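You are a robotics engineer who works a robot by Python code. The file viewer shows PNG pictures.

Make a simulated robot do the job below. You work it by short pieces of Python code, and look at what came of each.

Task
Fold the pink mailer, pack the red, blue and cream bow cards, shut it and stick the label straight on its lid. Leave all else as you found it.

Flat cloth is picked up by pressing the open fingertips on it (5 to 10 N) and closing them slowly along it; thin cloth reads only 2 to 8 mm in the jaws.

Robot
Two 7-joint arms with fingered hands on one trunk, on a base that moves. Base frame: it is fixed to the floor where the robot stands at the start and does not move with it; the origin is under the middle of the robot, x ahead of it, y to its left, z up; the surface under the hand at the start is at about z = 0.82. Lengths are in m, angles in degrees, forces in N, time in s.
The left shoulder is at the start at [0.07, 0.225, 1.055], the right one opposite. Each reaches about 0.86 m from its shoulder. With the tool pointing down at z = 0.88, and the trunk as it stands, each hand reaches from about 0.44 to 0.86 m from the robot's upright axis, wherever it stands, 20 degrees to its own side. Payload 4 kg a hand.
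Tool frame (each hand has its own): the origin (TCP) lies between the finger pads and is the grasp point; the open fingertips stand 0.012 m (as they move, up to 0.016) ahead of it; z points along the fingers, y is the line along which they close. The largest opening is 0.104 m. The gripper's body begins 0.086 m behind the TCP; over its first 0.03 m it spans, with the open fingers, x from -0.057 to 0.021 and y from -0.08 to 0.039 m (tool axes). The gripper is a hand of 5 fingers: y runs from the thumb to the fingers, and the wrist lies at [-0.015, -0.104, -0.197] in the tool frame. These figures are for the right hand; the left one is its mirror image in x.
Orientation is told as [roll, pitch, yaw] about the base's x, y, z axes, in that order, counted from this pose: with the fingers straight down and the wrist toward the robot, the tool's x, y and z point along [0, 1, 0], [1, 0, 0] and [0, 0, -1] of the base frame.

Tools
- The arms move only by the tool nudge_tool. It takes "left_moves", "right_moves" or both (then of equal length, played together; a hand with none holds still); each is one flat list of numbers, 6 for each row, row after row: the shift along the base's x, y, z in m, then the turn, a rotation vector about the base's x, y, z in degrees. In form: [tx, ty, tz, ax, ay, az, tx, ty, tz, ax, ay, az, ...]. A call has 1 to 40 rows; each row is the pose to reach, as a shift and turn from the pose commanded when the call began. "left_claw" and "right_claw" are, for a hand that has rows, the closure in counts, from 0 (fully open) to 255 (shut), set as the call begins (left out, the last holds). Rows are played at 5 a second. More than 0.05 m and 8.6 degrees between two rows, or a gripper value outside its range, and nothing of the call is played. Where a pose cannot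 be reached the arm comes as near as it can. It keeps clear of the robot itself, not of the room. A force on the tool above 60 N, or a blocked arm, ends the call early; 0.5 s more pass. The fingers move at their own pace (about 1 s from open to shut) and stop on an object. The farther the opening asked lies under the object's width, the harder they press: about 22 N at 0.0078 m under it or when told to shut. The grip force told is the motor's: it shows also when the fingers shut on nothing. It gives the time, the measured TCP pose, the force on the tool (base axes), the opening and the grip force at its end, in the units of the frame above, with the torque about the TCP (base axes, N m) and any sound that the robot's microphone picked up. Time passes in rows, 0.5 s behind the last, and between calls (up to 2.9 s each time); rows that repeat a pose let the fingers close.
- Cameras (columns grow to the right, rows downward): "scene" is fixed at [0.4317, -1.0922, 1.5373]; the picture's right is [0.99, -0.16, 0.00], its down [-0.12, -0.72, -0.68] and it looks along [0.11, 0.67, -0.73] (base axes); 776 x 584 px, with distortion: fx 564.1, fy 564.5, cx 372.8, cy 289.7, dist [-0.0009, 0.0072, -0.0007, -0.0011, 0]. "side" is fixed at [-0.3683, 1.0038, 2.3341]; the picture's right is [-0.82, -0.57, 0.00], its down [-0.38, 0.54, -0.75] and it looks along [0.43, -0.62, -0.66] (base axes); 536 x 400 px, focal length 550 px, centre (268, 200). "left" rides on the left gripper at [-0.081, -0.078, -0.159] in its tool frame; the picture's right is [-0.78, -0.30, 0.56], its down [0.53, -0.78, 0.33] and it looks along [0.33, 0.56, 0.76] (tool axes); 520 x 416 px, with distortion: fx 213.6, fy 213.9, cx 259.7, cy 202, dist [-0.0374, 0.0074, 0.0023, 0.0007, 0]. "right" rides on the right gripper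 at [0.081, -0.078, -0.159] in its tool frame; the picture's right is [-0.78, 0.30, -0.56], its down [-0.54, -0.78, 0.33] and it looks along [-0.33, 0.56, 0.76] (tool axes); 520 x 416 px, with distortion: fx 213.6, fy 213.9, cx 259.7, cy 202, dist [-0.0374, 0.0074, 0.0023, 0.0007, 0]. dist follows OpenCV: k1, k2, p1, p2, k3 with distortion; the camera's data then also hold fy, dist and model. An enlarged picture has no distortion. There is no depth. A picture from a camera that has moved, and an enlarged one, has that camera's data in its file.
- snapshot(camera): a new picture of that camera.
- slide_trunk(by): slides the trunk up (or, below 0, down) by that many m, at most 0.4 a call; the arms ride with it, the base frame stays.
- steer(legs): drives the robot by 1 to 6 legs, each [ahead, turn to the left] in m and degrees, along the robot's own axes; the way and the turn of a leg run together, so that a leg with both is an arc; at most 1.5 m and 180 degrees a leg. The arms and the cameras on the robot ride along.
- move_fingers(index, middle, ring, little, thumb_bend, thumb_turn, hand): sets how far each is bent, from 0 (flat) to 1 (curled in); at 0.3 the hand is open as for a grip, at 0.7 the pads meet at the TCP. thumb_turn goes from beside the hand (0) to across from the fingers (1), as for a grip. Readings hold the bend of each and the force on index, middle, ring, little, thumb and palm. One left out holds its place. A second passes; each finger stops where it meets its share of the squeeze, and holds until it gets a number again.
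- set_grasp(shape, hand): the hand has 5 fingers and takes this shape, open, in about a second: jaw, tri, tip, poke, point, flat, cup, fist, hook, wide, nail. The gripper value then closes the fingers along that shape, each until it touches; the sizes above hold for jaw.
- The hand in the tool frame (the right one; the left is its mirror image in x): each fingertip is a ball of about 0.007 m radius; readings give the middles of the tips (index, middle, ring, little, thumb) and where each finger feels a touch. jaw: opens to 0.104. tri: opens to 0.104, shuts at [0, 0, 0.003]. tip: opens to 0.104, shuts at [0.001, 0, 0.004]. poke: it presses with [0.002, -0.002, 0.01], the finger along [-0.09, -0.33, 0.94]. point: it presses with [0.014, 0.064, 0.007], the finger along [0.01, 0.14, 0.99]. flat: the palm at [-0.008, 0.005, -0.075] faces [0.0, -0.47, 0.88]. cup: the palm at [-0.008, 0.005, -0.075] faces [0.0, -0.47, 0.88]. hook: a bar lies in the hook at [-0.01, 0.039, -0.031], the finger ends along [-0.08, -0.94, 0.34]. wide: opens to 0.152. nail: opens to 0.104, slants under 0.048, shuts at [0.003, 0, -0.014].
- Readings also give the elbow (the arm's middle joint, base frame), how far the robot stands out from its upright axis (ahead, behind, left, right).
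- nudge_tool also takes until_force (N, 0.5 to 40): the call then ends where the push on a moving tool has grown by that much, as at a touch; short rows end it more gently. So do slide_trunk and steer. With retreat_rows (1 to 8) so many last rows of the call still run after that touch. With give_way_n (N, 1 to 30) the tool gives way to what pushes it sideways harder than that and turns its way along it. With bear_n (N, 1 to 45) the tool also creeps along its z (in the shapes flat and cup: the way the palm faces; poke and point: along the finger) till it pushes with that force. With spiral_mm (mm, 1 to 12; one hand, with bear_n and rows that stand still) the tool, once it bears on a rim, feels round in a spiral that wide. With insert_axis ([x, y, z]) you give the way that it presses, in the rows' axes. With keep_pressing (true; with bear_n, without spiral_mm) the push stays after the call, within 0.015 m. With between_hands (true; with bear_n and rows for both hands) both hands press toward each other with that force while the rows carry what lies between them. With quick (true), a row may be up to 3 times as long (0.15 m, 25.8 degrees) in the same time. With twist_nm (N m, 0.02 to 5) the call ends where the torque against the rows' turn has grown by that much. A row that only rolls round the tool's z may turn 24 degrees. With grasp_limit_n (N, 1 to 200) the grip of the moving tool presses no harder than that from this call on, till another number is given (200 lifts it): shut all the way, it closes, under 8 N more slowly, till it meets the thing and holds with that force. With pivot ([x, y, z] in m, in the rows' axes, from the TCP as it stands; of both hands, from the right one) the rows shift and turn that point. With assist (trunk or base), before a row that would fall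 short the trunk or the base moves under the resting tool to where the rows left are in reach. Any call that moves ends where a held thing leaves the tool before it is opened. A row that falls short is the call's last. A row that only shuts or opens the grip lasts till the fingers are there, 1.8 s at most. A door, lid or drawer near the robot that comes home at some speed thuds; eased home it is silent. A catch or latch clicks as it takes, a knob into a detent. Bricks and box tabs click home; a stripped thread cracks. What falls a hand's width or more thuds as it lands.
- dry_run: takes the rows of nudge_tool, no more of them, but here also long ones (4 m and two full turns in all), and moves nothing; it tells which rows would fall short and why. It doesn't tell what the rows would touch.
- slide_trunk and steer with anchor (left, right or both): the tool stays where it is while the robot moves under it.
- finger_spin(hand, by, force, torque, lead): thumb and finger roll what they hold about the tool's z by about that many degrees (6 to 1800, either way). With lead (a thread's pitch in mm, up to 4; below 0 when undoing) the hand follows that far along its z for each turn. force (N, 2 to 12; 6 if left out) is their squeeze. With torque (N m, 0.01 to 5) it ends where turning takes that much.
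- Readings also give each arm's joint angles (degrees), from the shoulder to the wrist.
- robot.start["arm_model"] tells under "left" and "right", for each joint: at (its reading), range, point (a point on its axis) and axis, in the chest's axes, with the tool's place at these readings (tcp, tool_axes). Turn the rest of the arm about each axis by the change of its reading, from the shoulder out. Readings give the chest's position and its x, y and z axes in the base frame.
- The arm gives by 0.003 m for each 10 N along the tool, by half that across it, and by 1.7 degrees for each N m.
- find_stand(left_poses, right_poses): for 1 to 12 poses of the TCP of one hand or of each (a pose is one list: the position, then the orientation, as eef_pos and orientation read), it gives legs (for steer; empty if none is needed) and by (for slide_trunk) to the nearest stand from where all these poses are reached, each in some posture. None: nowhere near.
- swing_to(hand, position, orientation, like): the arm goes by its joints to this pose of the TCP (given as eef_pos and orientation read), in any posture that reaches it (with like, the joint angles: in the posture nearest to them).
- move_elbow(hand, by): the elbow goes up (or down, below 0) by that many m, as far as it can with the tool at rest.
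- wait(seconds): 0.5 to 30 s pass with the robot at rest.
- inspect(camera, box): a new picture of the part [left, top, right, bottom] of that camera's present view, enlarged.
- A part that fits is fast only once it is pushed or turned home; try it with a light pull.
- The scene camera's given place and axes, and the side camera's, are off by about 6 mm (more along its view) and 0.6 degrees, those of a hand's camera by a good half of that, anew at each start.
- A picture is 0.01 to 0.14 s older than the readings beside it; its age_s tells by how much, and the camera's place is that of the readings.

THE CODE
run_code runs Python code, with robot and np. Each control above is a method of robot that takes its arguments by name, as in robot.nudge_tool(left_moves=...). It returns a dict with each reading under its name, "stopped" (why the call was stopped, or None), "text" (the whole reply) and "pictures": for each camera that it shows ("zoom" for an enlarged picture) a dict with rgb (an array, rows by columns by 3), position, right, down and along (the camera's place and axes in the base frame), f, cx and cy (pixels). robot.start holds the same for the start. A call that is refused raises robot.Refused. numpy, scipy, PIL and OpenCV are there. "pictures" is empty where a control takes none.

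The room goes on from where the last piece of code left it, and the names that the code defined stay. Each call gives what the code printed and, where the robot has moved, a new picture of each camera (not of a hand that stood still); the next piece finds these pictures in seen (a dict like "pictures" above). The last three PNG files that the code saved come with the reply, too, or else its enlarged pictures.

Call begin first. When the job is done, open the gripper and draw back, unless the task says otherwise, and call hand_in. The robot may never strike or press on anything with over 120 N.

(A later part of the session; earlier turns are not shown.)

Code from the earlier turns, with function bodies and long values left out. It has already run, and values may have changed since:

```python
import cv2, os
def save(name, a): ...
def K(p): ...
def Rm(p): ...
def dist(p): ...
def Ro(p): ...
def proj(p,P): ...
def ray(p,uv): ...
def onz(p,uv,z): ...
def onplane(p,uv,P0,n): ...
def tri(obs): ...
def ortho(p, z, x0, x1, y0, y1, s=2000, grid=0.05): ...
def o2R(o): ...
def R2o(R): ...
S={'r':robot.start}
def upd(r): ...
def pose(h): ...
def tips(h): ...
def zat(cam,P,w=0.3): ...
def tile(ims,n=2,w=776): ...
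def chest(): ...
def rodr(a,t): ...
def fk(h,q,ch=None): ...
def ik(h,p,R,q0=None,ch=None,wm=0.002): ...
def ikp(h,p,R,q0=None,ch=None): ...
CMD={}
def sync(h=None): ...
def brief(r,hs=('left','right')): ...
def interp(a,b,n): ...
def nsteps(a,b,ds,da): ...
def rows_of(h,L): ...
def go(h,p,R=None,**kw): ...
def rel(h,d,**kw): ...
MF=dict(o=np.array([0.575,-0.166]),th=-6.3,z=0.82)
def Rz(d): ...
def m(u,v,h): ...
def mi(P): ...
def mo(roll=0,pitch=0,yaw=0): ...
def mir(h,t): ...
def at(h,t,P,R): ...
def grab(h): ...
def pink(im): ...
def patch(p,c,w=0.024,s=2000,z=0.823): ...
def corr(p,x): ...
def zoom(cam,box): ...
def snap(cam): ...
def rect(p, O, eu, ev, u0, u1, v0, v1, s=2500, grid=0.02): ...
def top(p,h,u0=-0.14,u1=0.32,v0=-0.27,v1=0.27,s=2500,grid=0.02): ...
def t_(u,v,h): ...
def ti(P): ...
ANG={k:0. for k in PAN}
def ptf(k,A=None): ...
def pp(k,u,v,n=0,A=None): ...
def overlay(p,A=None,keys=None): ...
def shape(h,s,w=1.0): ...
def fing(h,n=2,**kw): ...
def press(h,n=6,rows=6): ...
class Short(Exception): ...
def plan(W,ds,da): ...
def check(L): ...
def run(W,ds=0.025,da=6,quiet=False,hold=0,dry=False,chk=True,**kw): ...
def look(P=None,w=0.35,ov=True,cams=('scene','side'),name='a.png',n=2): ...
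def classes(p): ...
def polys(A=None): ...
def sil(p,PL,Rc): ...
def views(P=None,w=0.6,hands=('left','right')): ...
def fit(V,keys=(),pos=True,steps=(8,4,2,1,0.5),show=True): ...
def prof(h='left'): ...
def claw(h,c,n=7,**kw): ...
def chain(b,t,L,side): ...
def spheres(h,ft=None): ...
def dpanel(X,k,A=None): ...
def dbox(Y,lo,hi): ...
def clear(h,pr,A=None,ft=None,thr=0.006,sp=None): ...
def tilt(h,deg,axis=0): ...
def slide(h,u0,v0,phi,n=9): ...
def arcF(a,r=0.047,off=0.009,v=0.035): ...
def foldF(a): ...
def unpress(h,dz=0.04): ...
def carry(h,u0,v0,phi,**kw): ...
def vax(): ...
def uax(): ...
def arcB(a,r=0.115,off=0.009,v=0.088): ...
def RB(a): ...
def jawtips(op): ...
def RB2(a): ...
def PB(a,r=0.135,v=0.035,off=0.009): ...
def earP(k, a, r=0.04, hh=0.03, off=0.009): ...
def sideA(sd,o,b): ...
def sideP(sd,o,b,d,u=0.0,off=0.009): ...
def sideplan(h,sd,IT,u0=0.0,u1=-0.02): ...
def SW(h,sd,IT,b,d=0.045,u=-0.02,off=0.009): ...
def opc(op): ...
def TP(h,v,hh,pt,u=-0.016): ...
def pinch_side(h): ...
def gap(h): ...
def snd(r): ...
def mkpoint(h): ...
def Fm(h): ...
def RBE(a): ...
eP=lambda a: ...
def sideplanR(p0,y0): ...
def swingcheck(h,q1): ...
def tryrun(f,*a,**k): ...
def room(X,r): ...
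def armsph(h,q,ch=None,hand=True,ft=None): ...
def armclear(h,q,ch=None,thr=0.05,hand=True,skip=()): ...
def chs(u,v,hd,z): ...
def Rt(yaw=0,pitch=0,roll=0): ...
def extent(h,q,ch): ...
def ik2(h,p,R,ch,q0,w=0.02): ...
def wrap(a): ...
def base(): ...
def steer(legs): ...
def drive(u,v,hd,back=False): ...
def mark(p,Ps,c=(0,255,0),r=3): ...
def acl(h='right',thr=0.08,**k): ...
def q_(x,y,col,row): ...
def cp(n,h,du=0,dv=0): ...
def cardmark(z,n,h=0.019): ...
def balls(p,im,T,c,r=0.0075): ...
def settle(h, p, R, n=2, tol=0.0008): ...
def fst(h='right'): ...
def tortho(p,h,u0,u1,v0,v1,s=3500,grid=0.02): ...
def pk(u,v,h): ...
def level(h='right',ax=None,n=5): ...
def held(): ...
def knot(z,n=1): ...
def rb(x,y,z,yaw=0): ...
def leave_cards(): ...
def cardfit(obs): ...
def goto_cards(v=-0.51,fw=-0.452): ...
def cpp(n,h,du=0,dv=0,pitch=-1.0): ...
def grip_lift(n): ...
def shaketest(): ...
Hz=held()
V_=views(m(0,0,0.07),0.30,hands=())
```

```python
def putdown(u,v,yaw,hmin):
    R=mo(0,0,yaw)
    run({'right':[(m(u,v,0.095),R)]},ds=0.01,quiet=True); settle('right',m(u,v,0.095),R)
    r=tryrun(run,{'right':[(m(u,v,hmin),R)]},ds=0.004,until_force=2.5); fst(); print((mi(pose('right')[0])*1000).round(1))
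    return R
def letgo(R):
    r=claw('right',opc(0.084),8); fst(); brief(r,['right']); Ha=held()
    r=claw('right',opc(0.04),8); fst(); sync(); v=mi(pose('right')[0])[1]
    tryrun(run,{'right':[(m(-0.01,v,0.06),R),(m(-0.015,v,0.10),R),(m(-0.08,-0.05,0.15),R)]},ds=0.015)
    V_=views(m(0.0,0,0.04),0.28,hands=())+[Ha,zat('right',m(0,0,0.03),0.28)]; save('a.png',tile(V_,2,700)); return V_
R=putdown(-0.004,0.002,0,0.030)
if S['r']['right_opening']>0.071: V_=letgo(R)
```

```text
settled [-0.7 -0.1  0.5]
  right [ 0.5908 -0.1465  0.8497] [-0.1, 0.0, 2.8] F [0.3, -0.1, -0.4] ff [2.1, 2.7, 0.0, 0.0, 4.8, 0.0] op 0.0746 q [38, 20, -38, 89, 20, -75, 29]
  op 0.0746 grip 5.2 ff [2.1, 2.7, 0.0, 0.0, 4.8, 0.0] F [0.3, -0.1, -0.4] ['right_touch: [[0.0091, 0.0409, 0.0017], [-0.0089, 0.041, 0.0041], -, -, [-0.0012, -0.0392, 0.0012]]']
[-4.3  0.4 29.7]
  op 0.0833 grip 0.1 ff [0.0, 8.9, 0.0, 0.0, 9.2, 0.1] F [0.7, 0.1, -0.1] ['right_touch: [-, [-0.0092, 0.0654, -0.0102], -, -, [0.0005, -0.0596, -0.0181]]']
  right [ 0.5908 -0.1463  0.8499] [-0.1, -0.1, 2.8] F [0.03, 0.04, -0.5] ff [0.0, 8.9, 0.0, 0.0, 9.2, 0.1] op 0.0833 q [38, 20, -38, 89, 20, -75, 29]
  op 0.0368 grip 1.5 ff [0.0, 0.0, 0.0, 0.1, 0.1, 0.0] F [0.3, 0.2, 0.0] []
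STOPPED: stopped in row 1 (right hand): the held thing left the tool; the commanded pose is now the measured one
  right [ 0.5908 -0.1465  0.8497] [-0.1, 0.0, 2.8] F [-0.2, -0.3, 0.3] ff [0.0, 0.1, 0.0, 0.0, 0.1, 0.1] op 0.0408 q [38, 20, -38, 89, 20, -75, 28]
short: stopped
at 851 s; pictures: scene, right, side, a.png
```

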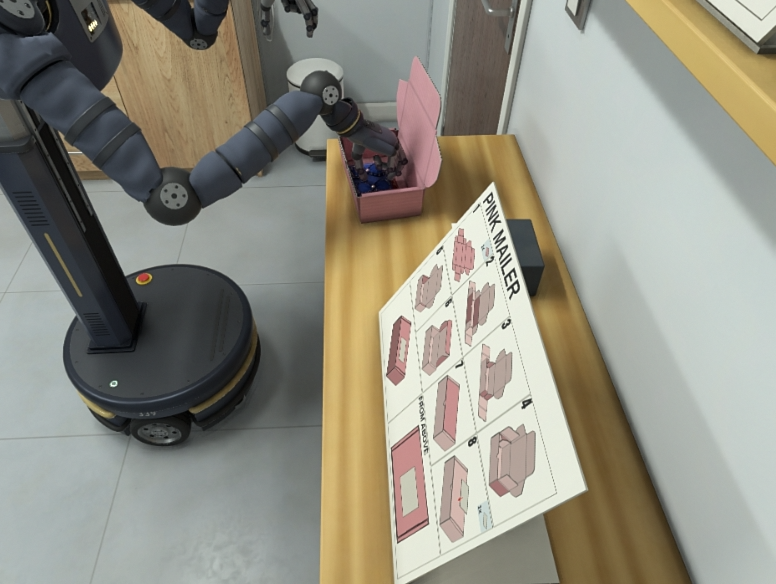

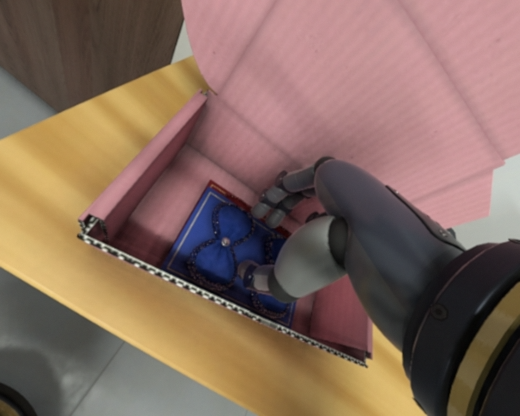

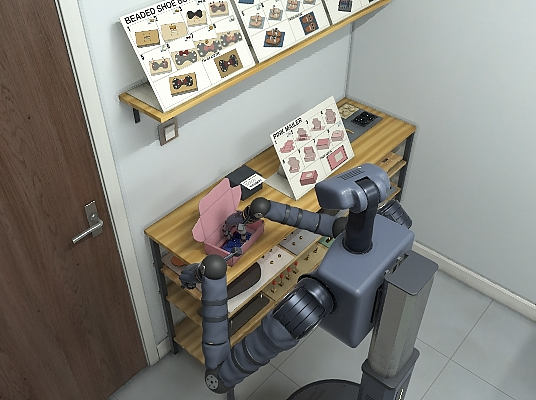

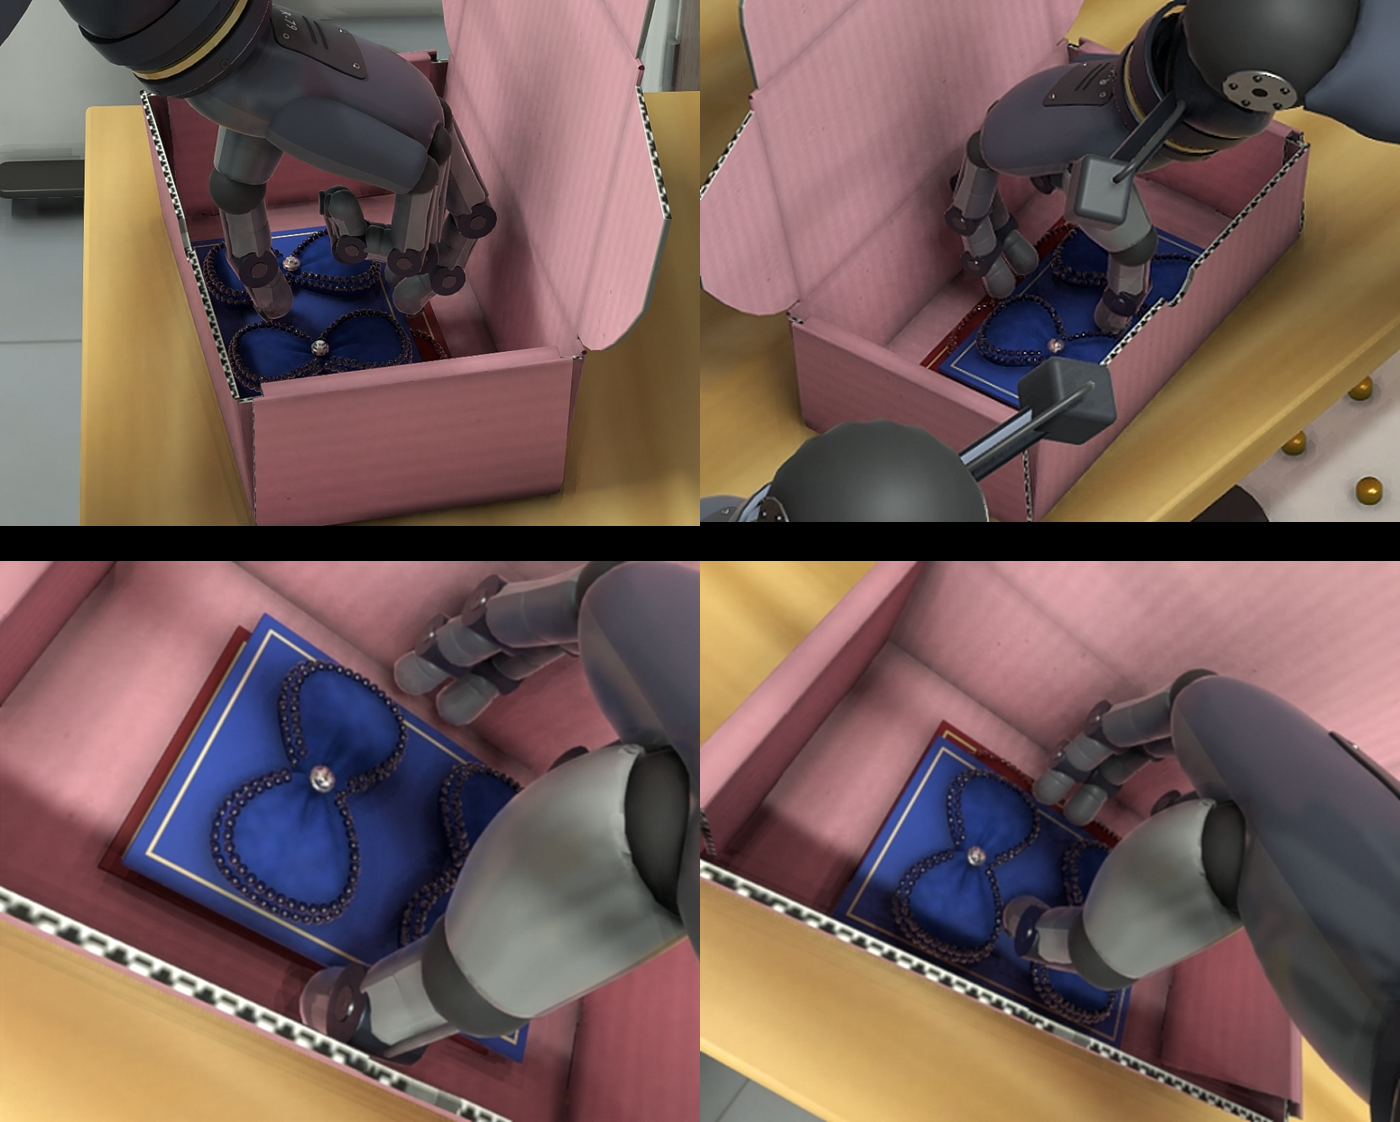

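```python
sync(); R=mo()
tryrun(run,{'right':[(m(-0.005,0,0.06),R),(m(-0.015,-0.02,0.10),R),(m(-0.03,-0.07,0.12),R)]},ds=0.015)
def mortho(p,h,u0=-0.08,u1=0.08,v0=-0.125,v1=0.125,s=3500,grid=0.02):
    W=int((v1-v0)*s); H=int((u1-u0)*s); a,b=np.meshgrid(np.arange(W),np.arange(H))
    Q=np.stack([u1-b/s,v1-a/s,np.full(a.shape,h)],-1).reshape(-1,3); P=m(0,0,0)+Q@Rz(MF['th']).T
    uv=proj(p,P).astype(np.float32).reshape(H,W,2); im=cv2.remap(p['rgb'],uv[...,0],uv[...,1],cv2.INTER_CUBIC)
    if grid:
      for u in np.arange(np.ceil(u0/grid)*grid,u1,grid):
        y=int(round((u1-u)*s)); cv2.putText(im,'%.0f'%(u*1000),(0,y+4),0,0.4,(255,255,0),1)
        for v in np.arange(np.ceil(v0/grid)*grid,v1,grid): cv2.drawMarker(im,(int(round((v1-v)*s)),y),(0,255,255),cv2.MARKER_CROSS,5,1)
      for v in np.arange(np.ceil(v0/grid)*grid,v1,grid): cv2.putText(im,'%.0f'%(v*1000),(int(round((v1-v)*s))-12,10),0,0.4,(255,255,0),1)
    return im
def boxlook(h):
    zs=[zat('right',m(0,0,0.02),0.28),zat('scene',m(0,0,0.03),0.26)]
    save('a.png',np.vstack([mortho(z,h) for z in zs])); return zs
zs=boxlook(0.017)
```

```text
right [ 0.5702 -0.2166  0.9416] [-0.1, 0.0, 2.8] F [0.0, 0.3, -0.1] ff [0.0, 0.0, 0.0, 0.0, 0.0, 0.0] op 0.0409 q [41, 29, -29, 100, 31, -86, 24]
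at 854 s; pictures: scene, right, side, a.png
```

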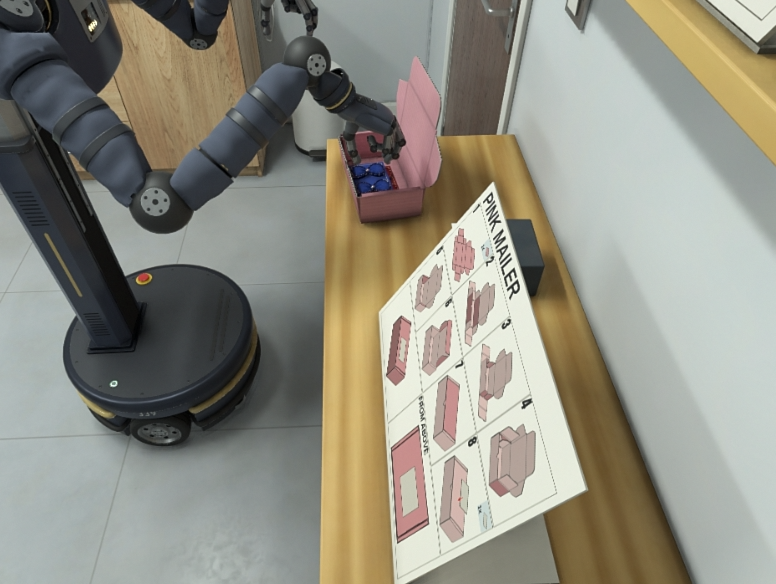

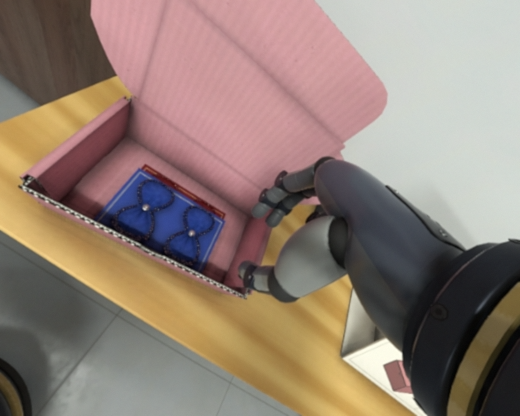

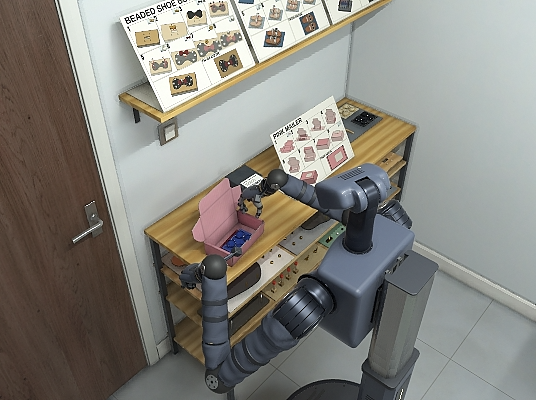

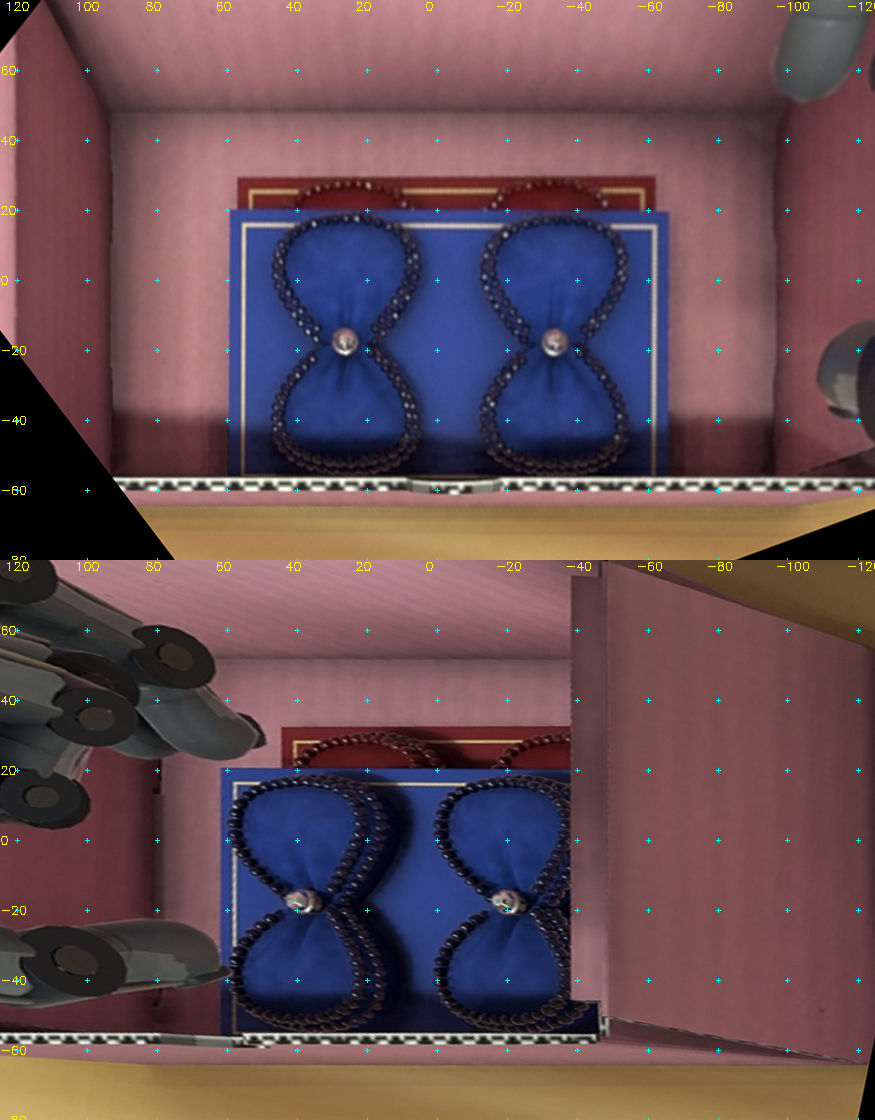

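```python
claw('right',opc(0.028),8); ft=np.array(S['r']['right_fingertips']); PR=(ft[0]+ft[1])/2; print(ft)
R=mo(0,16,0)
def pr(u,v,h): return at('right',PR,m(u/1e3,v/1e3,h/1e3),R)
for q in (pr(-20,-3,24),pr(5,-3,24)): print(clear('right',q,thr=0.012))
run({'right':[pr(-20,-3,100),pr(-20,-3,40)]},ds=0.015,quiet=True); settle('right',*pr(-20,-3,40))
r=tryrun(run,{'right':[pr(-20,-3,20)]},ds=0.003,until_force=1.5); fst(); print((mi(tips('right'))*1000).round(1))
sync(); r=tryrun(rel,'right',uax()*0.024+[0,0,0.0008],ds=0.003,until_force=4); fst(); print((mi(tips('right'))*1000).round(1))
sync(); run({'right':[(CMD['right'][0]-uax()*0.003+[0,0,0.015],None),pr(-15,-3,100),(m(-0.03,-0.07,0.12),mo())]},ds=0.015,quiet=True)
zs=boxlook(0.016)
```

```text
[[ 0.0087  0.0211  0.0047]
 [-0.0089  0.0212  0.0041]
 [-0.0253 -0.0075 -0.055 ]
 [-0.0355 -0.0076 -0.0606]
 [-0.0003 -0.0223  0.0026]]
{'F': ('thumb2', -8.0)}
{}
  off right 0.0054 0.4
  settled [0.9 1.1 5.6]
STOPPED: stopped in row 2 (right hand): the force on the tool changed by as much as was asked; the commanded pose now lies on the row's line, as far along as the tool got
  right [ 0.5575 -0.1515  0.8781] [0.3, 16.1, 2.7] F [-2.4, -0.6, 5.9] ff [0.0, 0.0, 0.0, 0.0, 10.4, 0.0] op 0.0254 q [45, 18, -36, 86, 31, -94, 26]
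  op 0.0254 grip 0.2 ff [0.0, 0.0, 0.0, 0.0, 10.4, 0.0] F [-2.4, -0.6, 5.9] ['right_touch: [-, -, -, -, [-0.0006, -0.0119, 0.0082]]']
[[-18.8   5.7  47.8]
 [-18.6 -11.9  48.2]
 [-29.9 -28.6 112.9]
 [-28.5 -38.8 118.3]
 [-50.2  -0.7  61. ]]
  off right 0.0045 0.2
  right [ 0.5796 -0.151   0.8749] [0.2, 16.0, 2.8] F [-2.6, -0.1, 4.5] ff [0.0, 0.0, 0.1, 0.0, 5.8, 0.0] op 0.0295 q [47, 16, -37, 80, 30, -91, 24]
  op 0.0295 grip 0.0 ff [0.0, 0.0, 0.1, 0.0, 5.8, 0.0] F [-2.6, -0.1, 4.5] ['right_touch: [-, -, -, -, [-0.0035, -0.0223, 0.01]]']
[[  3.3   5.1  44.6]
 [  3.5 -12.5  45.1]
 [ -7.8 -29.1 109.8]
 [ -6.4 -39.3 115.1]
 [-38.2  -5.3  58.9]]
at 866 s; pictures: scene, right, side, a.png
```

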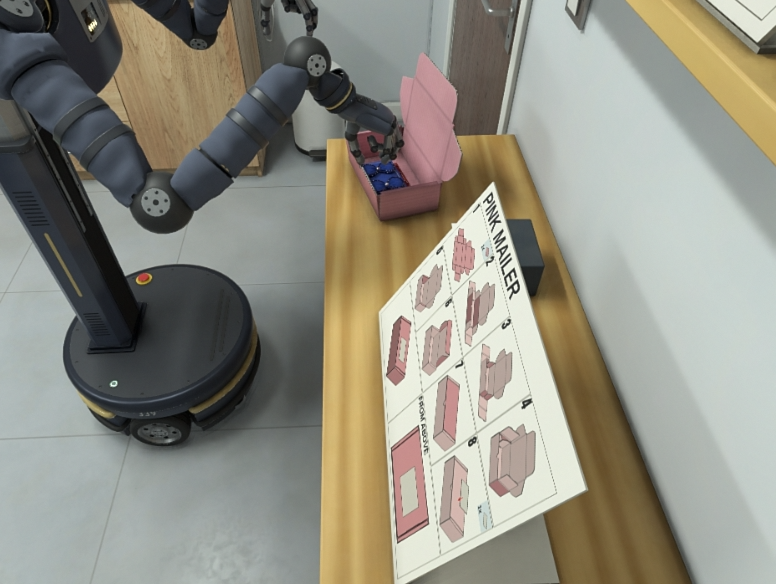

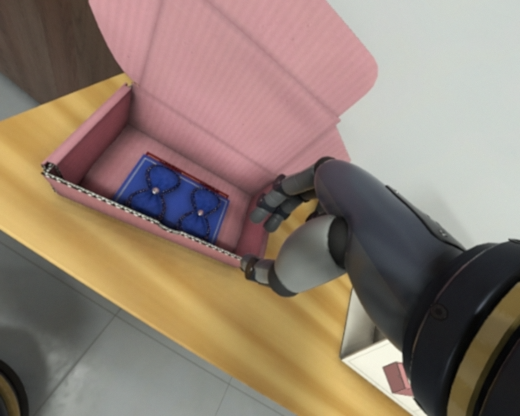

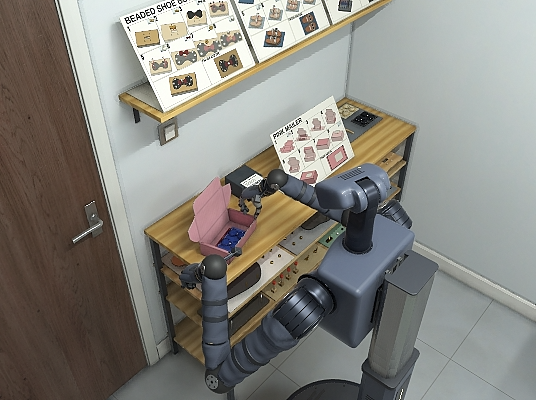

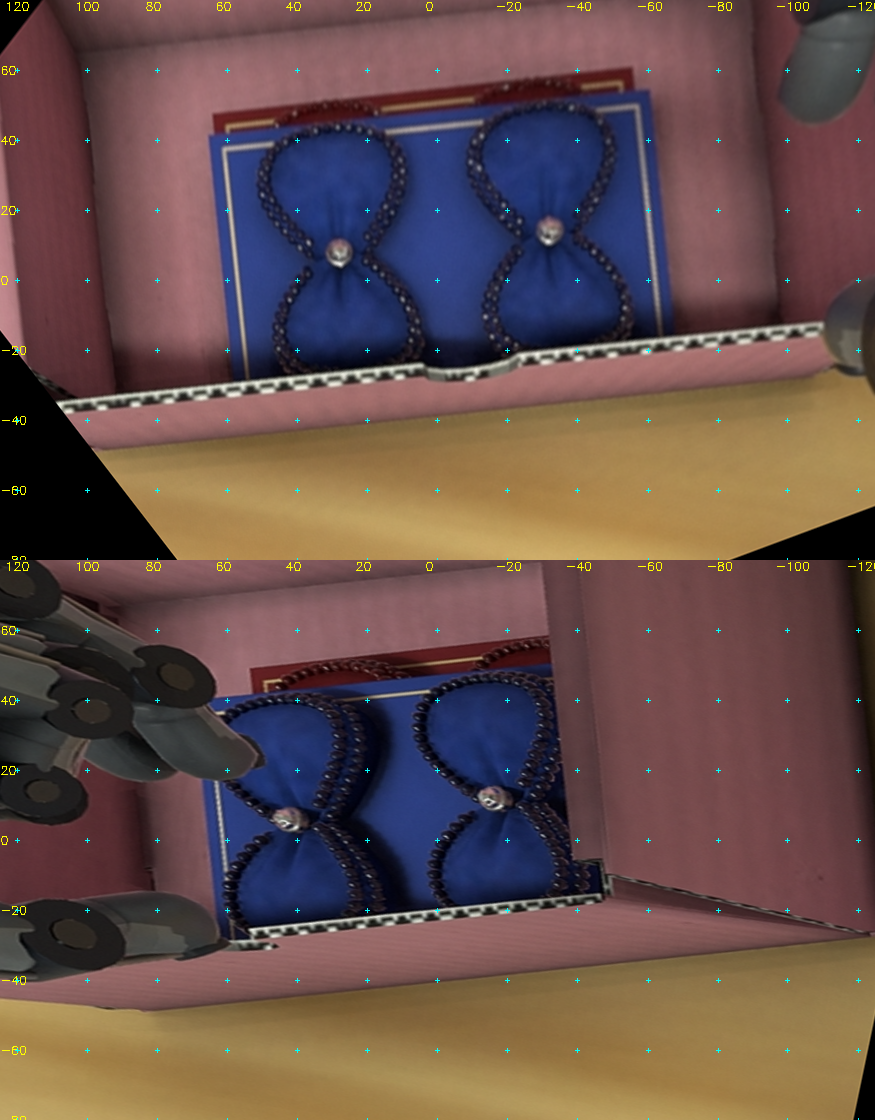

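```python
MF['o']=m(0.024,0.002,0)[:2]; MF['th']+=5.5
go('right',m(-0.12,-0.07,0.15),mo(),quiet=True)
V_=views(m(0.01,0,0.09),0.40,hands=('right',))
fit(V_,keys=('F','B','lid'),pos=True,steps=(4,2,1,0.5))
shape('right','poke',1.0); b=S['r']['right_bend']; print(b)
r=fing('right',2,middle=b[0]); print(r['right_fingertips'],r['right_bend'])
```

```text
pose [ 0.6205 -0.1419] 9.0 table uv [0.0457 0.0316] {'F': 90, 'B': 86, 'lid': -3, 'eFL': 90, 'eBL': 92, 'oL': 90, 'sL': 90, 'iL': 90, 'eFR': 90, 'eBR': 90, 'oR': 90, 'sR': 90, 'iR': 90}
[0.71, 0.93, 0.95, 0.96, 1.0, 1.0]
[[0.0021, 0.0013, 0.0033], [-0.0084, -0.0031, -0.0398], [-0.0253, -0.007, -0.0548], [-0.037, -0.0083, -0.0618], [0.005, -0.0027, -0.0408]] [0.71, 0.88, 0.95, 0.96, 1.0, 1.0]
at 872 s; pictures: scene, right, side, a.png
```

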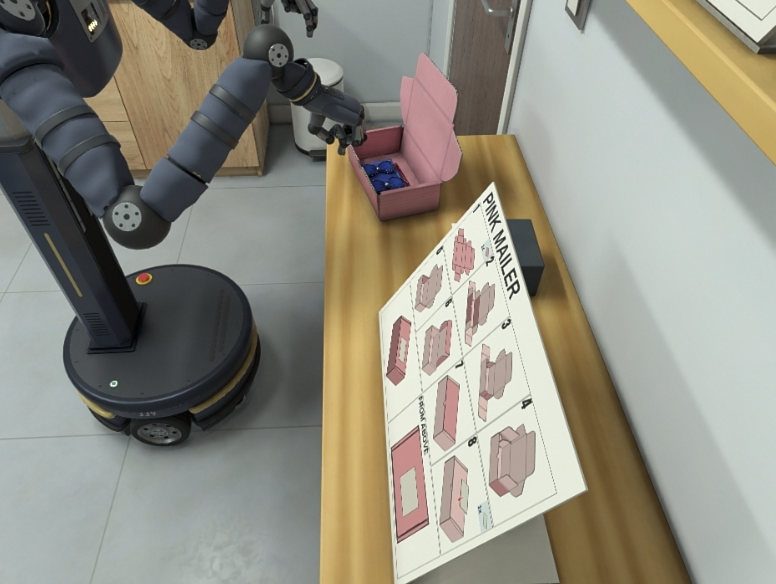

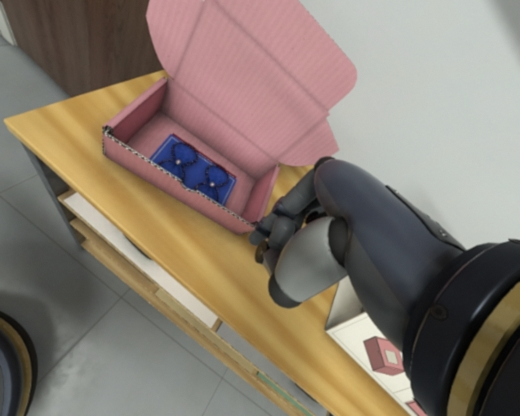

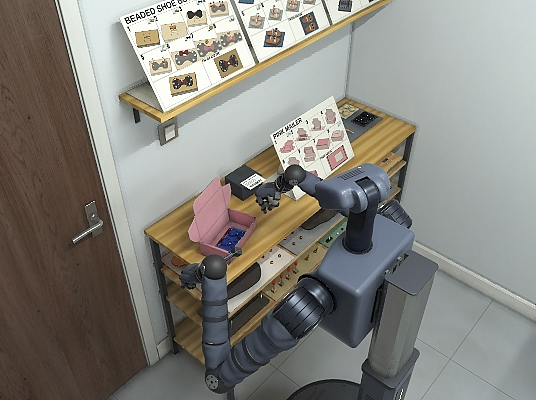

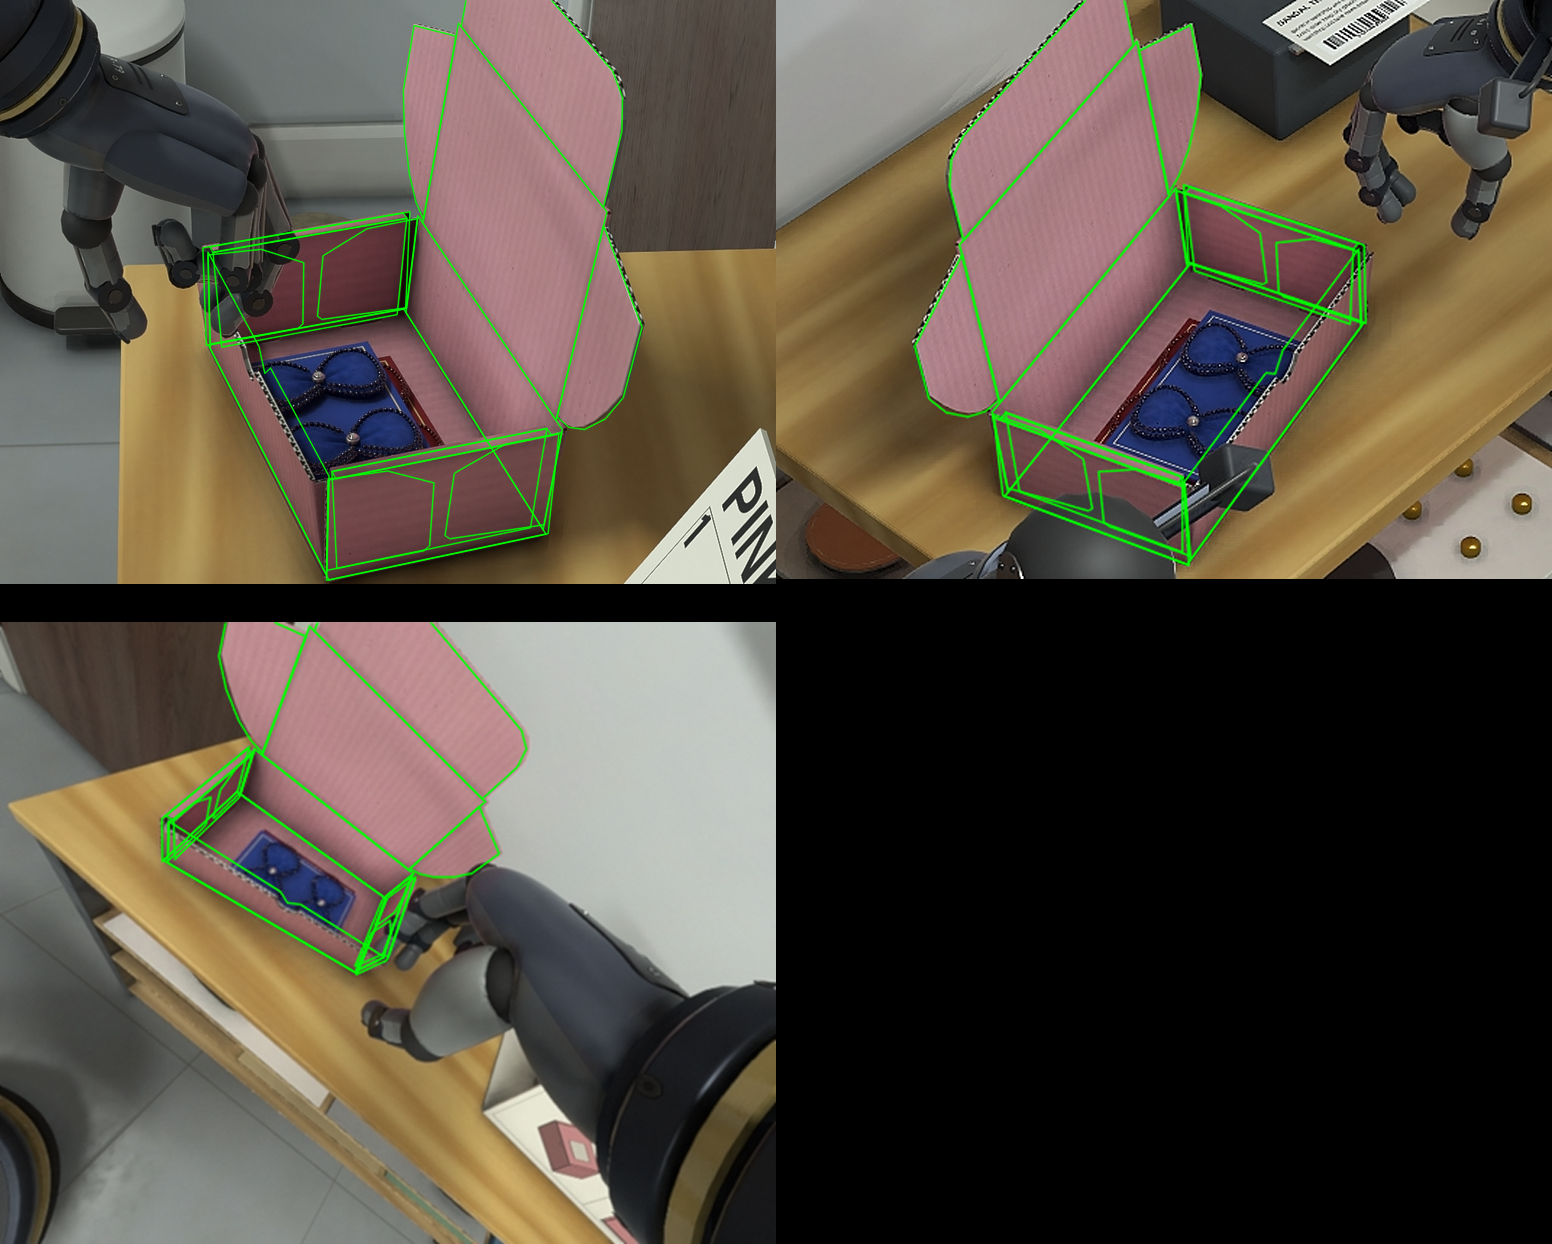

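```python
ANG['F']=84
shape('right','tri',1.0); claw('right',opc(0.003),10); upd(robot.wait(seconds=1)); ft=np.array(S['r']['right_fingertips']); print(ft); sync()
def gate(h,W,thr=0.001,ok=(),n=6,A=None):
    cur=CMD[h]
    for q in W:
        for pr_ in interp(cur,q,n):
            c={k:v for k,v in clear(h,pr_,A=A,thr=thr).items() if k not in ok}
            if c: raise Short('clash %s at %s'%(c,(mi(pr_[0])*1000).round()))
        cur=q
R=mo(0,5,0); PR=np.array([0,0,0.004])
go('right',m(-0.03,-0.07,0.12),mo(),quiet=True)
zs=boxlook(0.016)
print(clear('right',pr(-20,-3,24),thr=0.015),clear('right',pr(4,-3,24),thr=0.015))
```

```text
[[ 0.0089  0.0095  0.0044]
 [-0.0091  0.0088  0.0031]
 [-0.0251 -0.007  -0.0554]
 [-0.0361 -0.0085 -0.0626]
 [ 0.0004 -0.0091  0.0028]]
  off right 0.0031 0.5
{'base': ('ind2', 11.8), 'TABLE': ('ind2', 14.3)} {'base': ('ind2', 11.8), 'B': ('mid0', 8.9), 'lid': ('mid0', 9.6), 'TABLE': ('ind2', 14.3)}
at 882 s; pictures: scene, right, side, a.png
```

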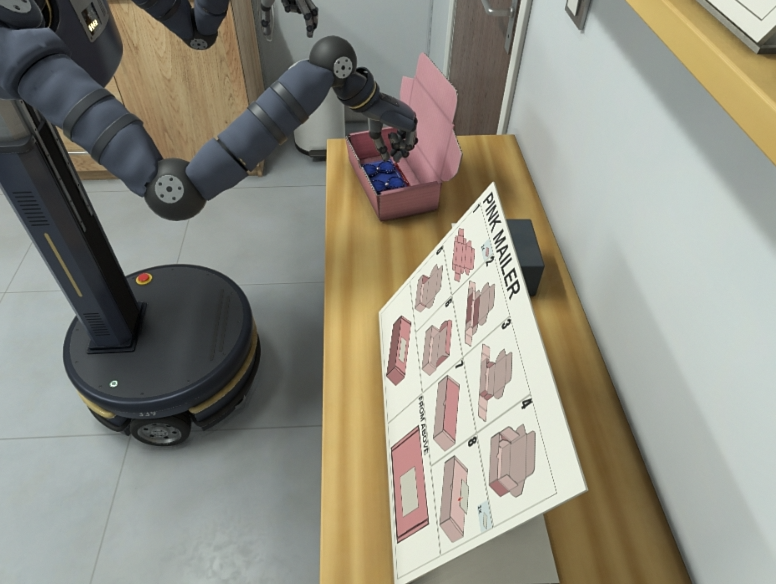

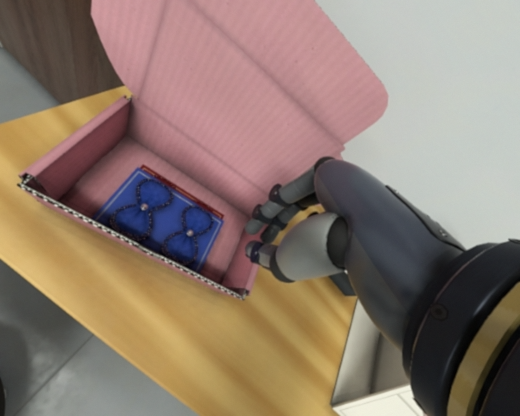

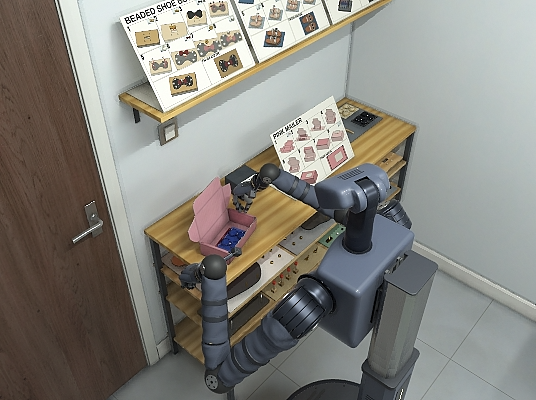

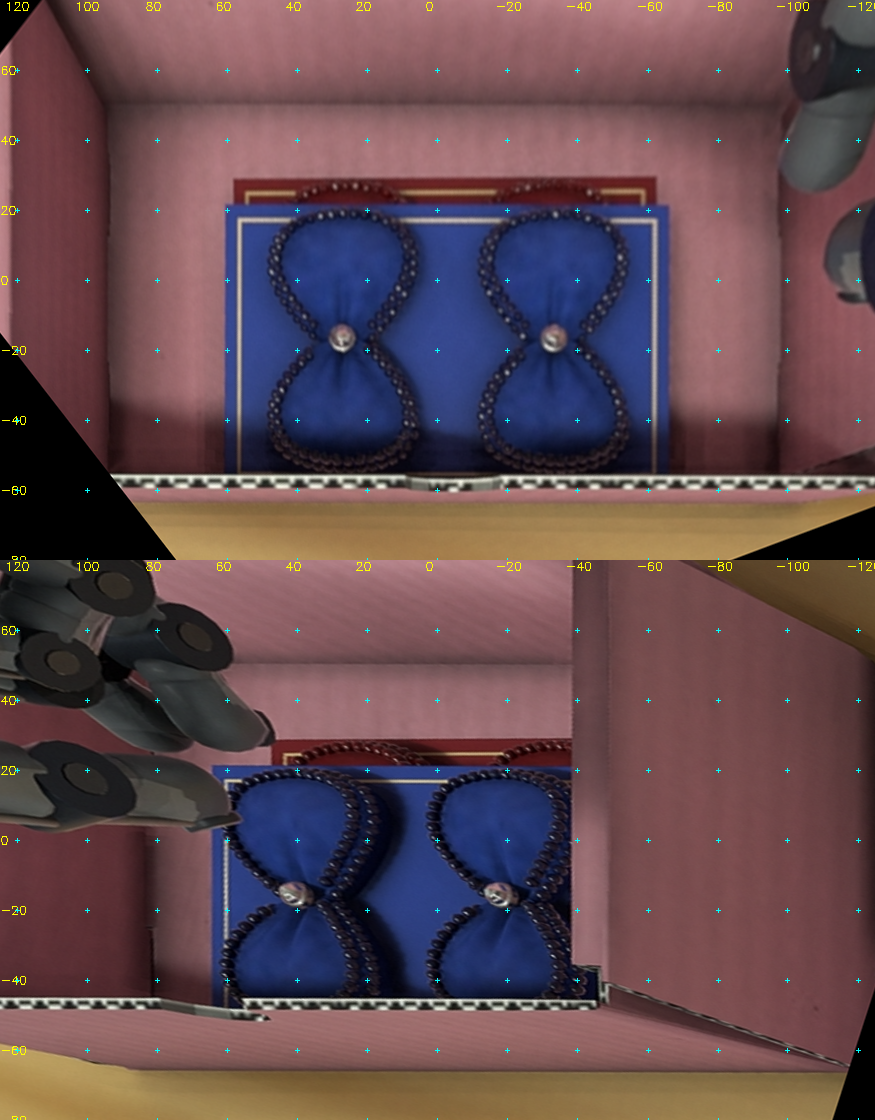

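```python
W=[pr(-20,-3,100),pr(-20,-3,40)]; gate('right',W)
r=run({'right':W},ds=0.012,quiet=True,until_force=3)
assert not r['stopped']
settle('right',*pr(-20,-3,40))
r=tryrun(run,{'right':[pr(-20,-3,20)]},ds=0.003,until_force=1.5); fst(); print((mi(tips('right'))*1000).round(1))
zs=[held(),zat('scene',m(0,0,0.03),0.22)]; save('a.png',tile(zs,2,700))
```

```text
settled [ 0.8 -0.1  0. ]
STOPPED: stopped in row 3 (right hand): the force on the tool changed by as much as was asked; the commanded pose now lies on the row's line, as far along as the tool got
  right [ 0.6006 -0.1472  0.8601] [-0.1, 4.7, 8.7] F [0.6, -0.2, 1.4] ff [0.5, 0.1, 0.0, 0.0, 0.1, 0.0] op 0.0036 q [43, 18, -36, 83, 27, -78, 19]
  op 0.0036 grip 0.0 ff [0.5, 0.1, 0.0, 0.0, 0.1, 0.0] F [0.6, -0.2, 1.4] ['right_touch: [[0.0131, 0.0084, 0.0118], -, -, -, -]']
[[-11.5   4.8  35.7]
 [-12.  -11.2  36.3]
 [-23.  -27.1  95.9]
 [-24.  -38.1 103.2]
 [-29.7  -1.6  38.1]]
at 889 s; pictures: scene, right, side, a.png
```

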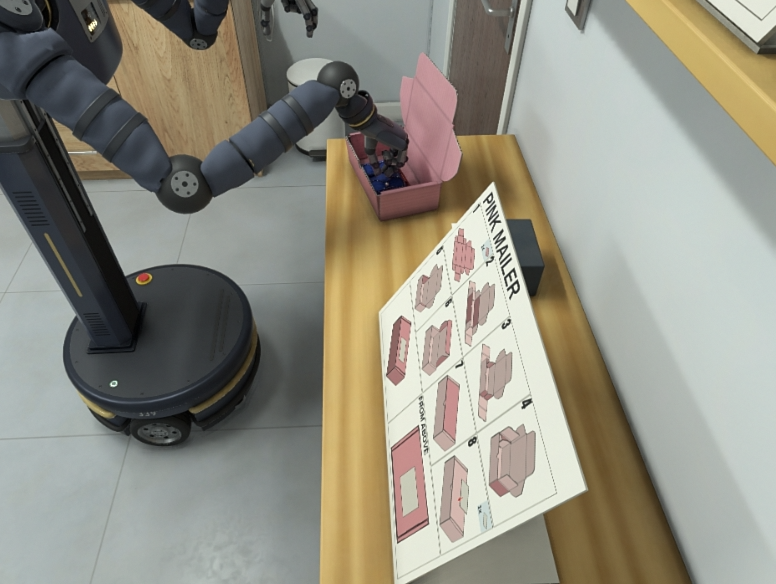

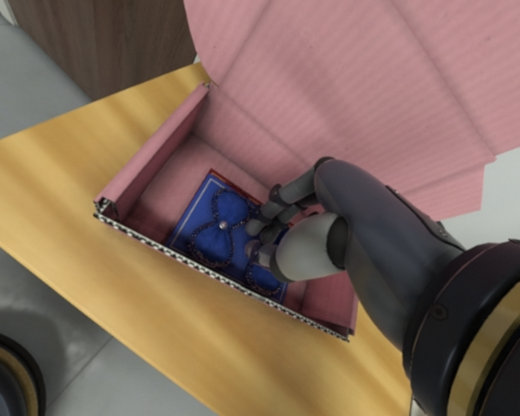

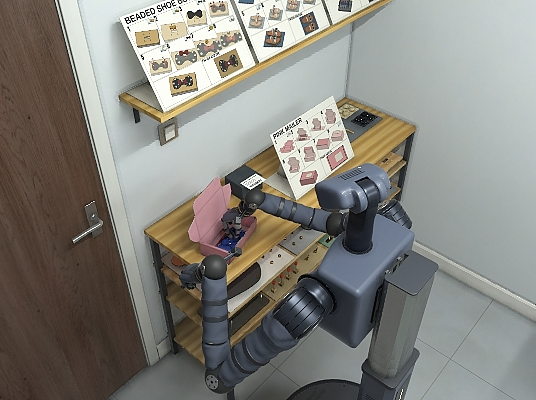

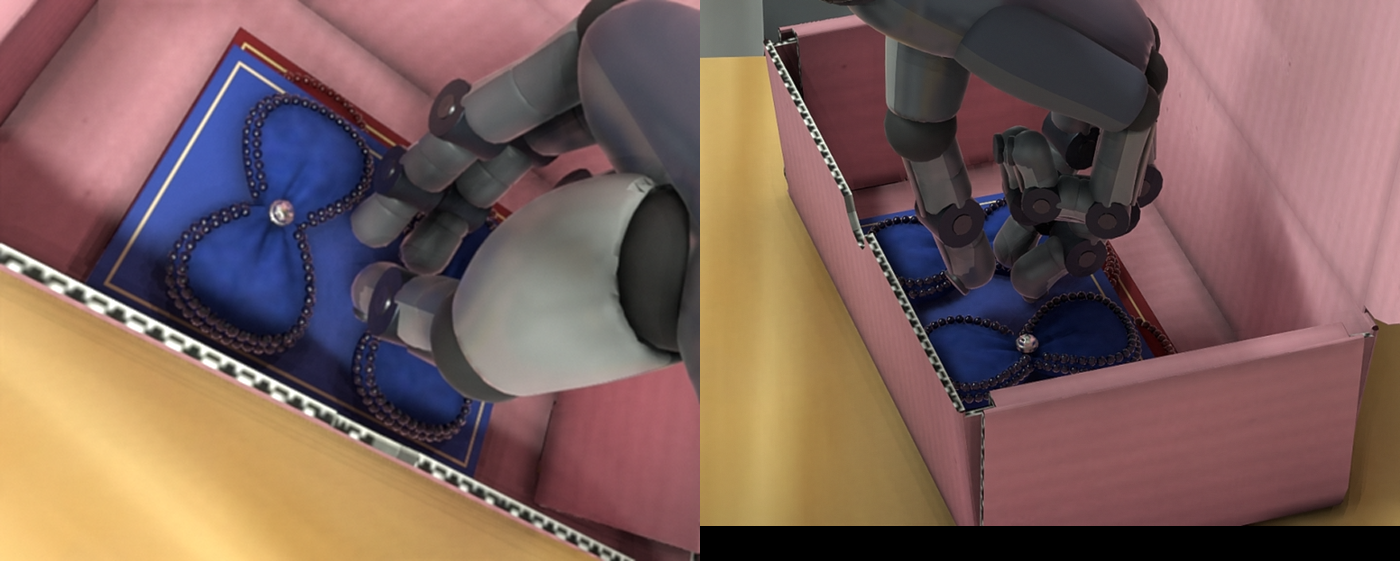

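```python
sync(); run({'right':[pr(-20,-3,60),(m(-0.03,-0.01,0.11),mo()),(m(-0.10,-0.03,0.16),mo())]},ds=0.015,quiet=True)
shape('right','wide',1.5); print(S['r']['right_fingertips'],S['r']['right_opening'])
r=claw('right',int(255*(1-0.135/0.152)),8); print(r['right_fingertips'],r['right_opening'])
R=mo(0,0,90)
for q in ((m(-0.028,-0.003,0.015),R),(m(-0.008,-0.003,0.015),R)):
    print(clear('right',q,thr=0.02)); ikp('right',*q)
run({'right':[(m(-0.10,-0.01,0.15),R),(m(-0.028,-0.003,0.12),R),(m(-0.028,-0.003,0.015),R),(m(-0.008,-0.003,0.015),R)]},dry=True)
```

```text
[[0.0063, 0.0816, -0.0148], [-0.0107, 0.0836, -0.0123], [-0.027, 0.0832, -0.0171], [-0.0453, 0.0759, -0.0355], [0.0002, -0.0831, -0.0149]] 0.1522
[[0.0048, 0.0732, -0.0073], [-0.0105, 0.0751, -0.0063], [-0.0267, 0.0746, -0.0099], [-0.0436, 0.0708, -0.0303], [0.0002, -0.0749, -0.0081]] 0.1348
{'base': ('mid2', 10.3), 'F': ('ind0', 18.9), 'eFL': ('mid1', 18.3), 'iL': ('mid1', 16.1), 'eFR': ('thumb2', 17.1), 'iR': ('thumb2', 14.9), 'TABLE': ('mid2', 12.8)}
right q [ 66.  15. -63.  36.  98. -83. -93.] err 0.0000 0.0 margin 32 elbow [ 0.32 -0.29  1.08] wrist [ 0.62 -0.25  1.03]
{'base': ('mid2', 10.3), 'B': ('lit1', 17.1), 'lid': ('palm', 15.8), 'eFL': ('mid1', 19.9), 'eBL': ('mid1', 16.6), 'iL': ('mid1', 16.1), 'eFR': ('thumb2', 17.1), 'iR': ('thumb2', 14.9), 'TABLE': ('mid2', 12.8)}
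right q [  71.    5.  -55.   14.   90.  -86. -103.] err 0.0000 0.0 margin 12 elbow [ 0.34 -0.24  1.11] wrist [ 0.64 -0.25  1.03]
dry: ok 25
at 897 s; pictures: scene, right, side
```

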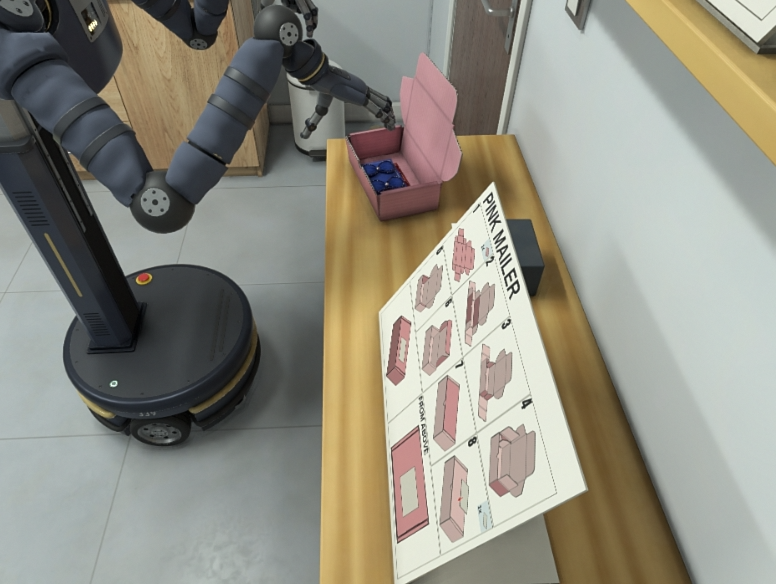

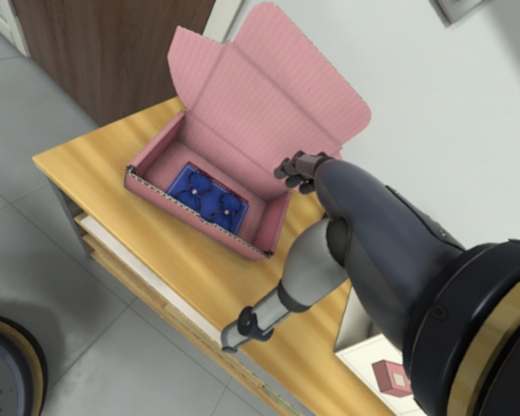

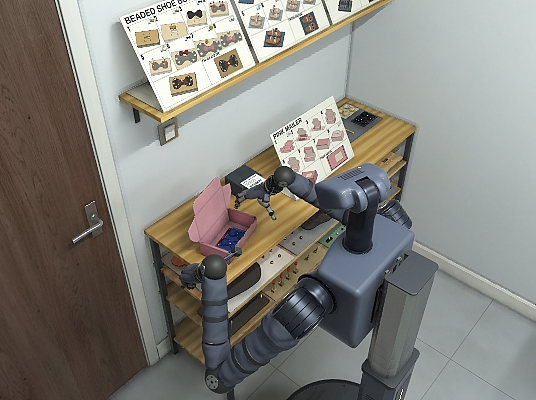

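```python
go('right',m(-0.16,-0.03,0.16),mo(),quiet=True)
steer([[0.07,0]])
claw('right',int(255*(1-0.140/0.152)),5)
W=[(m(-0.11,-0.01,0.14),R),(m(-0.028,-0.003,0.10),R),(m(-0.028,-0.003,0.04),R)]
gate('right',W,thr=0.004,n=12)
r=run({'right':W},ds=0.02,da=8); settle('right',*W[-1])
r=tryrun(run,{'right':[(m(-0.028,-0.003,0.0125),R)]},ds=0.004,until_force=2); fst(); print((mi(tips('right'))*1000).round(1))
zs=[zat('right',m(-0.02,0,0.02),0.26),zat('scene',m(0,0,0.03),0.24)]; save('a.png',tile(zs,2,700))
```

```text
base [0.0544 0.0286] -5.4 table [-0.536  0.139] stopped None
  off right 0.0035 0.1
  right [ 0.5949 -0.151   0.8574] [0.1, 0.0, 99.0] F [-0.2, -0.5, -0.4] ff [0.1, 0.0, 0.1, 0.1, 0.1, 0.1] op 0.1398 q [49, 23, -39, 69, 80, -92, -76]
  settled [2.5 0.5 0.5]
  right [ 0.5918 -0.1505  0.8323] [0.0, 0.0, 99.0] F [0.2, 0.1, -0.3] ff [0.0, 0.0, 0.0, 0.0, 0.0, 0.0] op 0.1398 q [47, 22, -40, 68, 79, -90, -78]
  op 0.1398 grip 0.1 ff [0.0, 0.0, 0.0, 0.0, 0.0, 0.0] F [0.2, 0.1, -0.3] []
[[-35.9  72.5  21.9]
 [-18.2  73.2  20.3]
 [ -3.   73.3  24.8]
 [ 14.1  68.8  45.5]
 [-30.4 -81.3  22.7]]
at 909 s; pictures: scene, right, left, side, a.png
```

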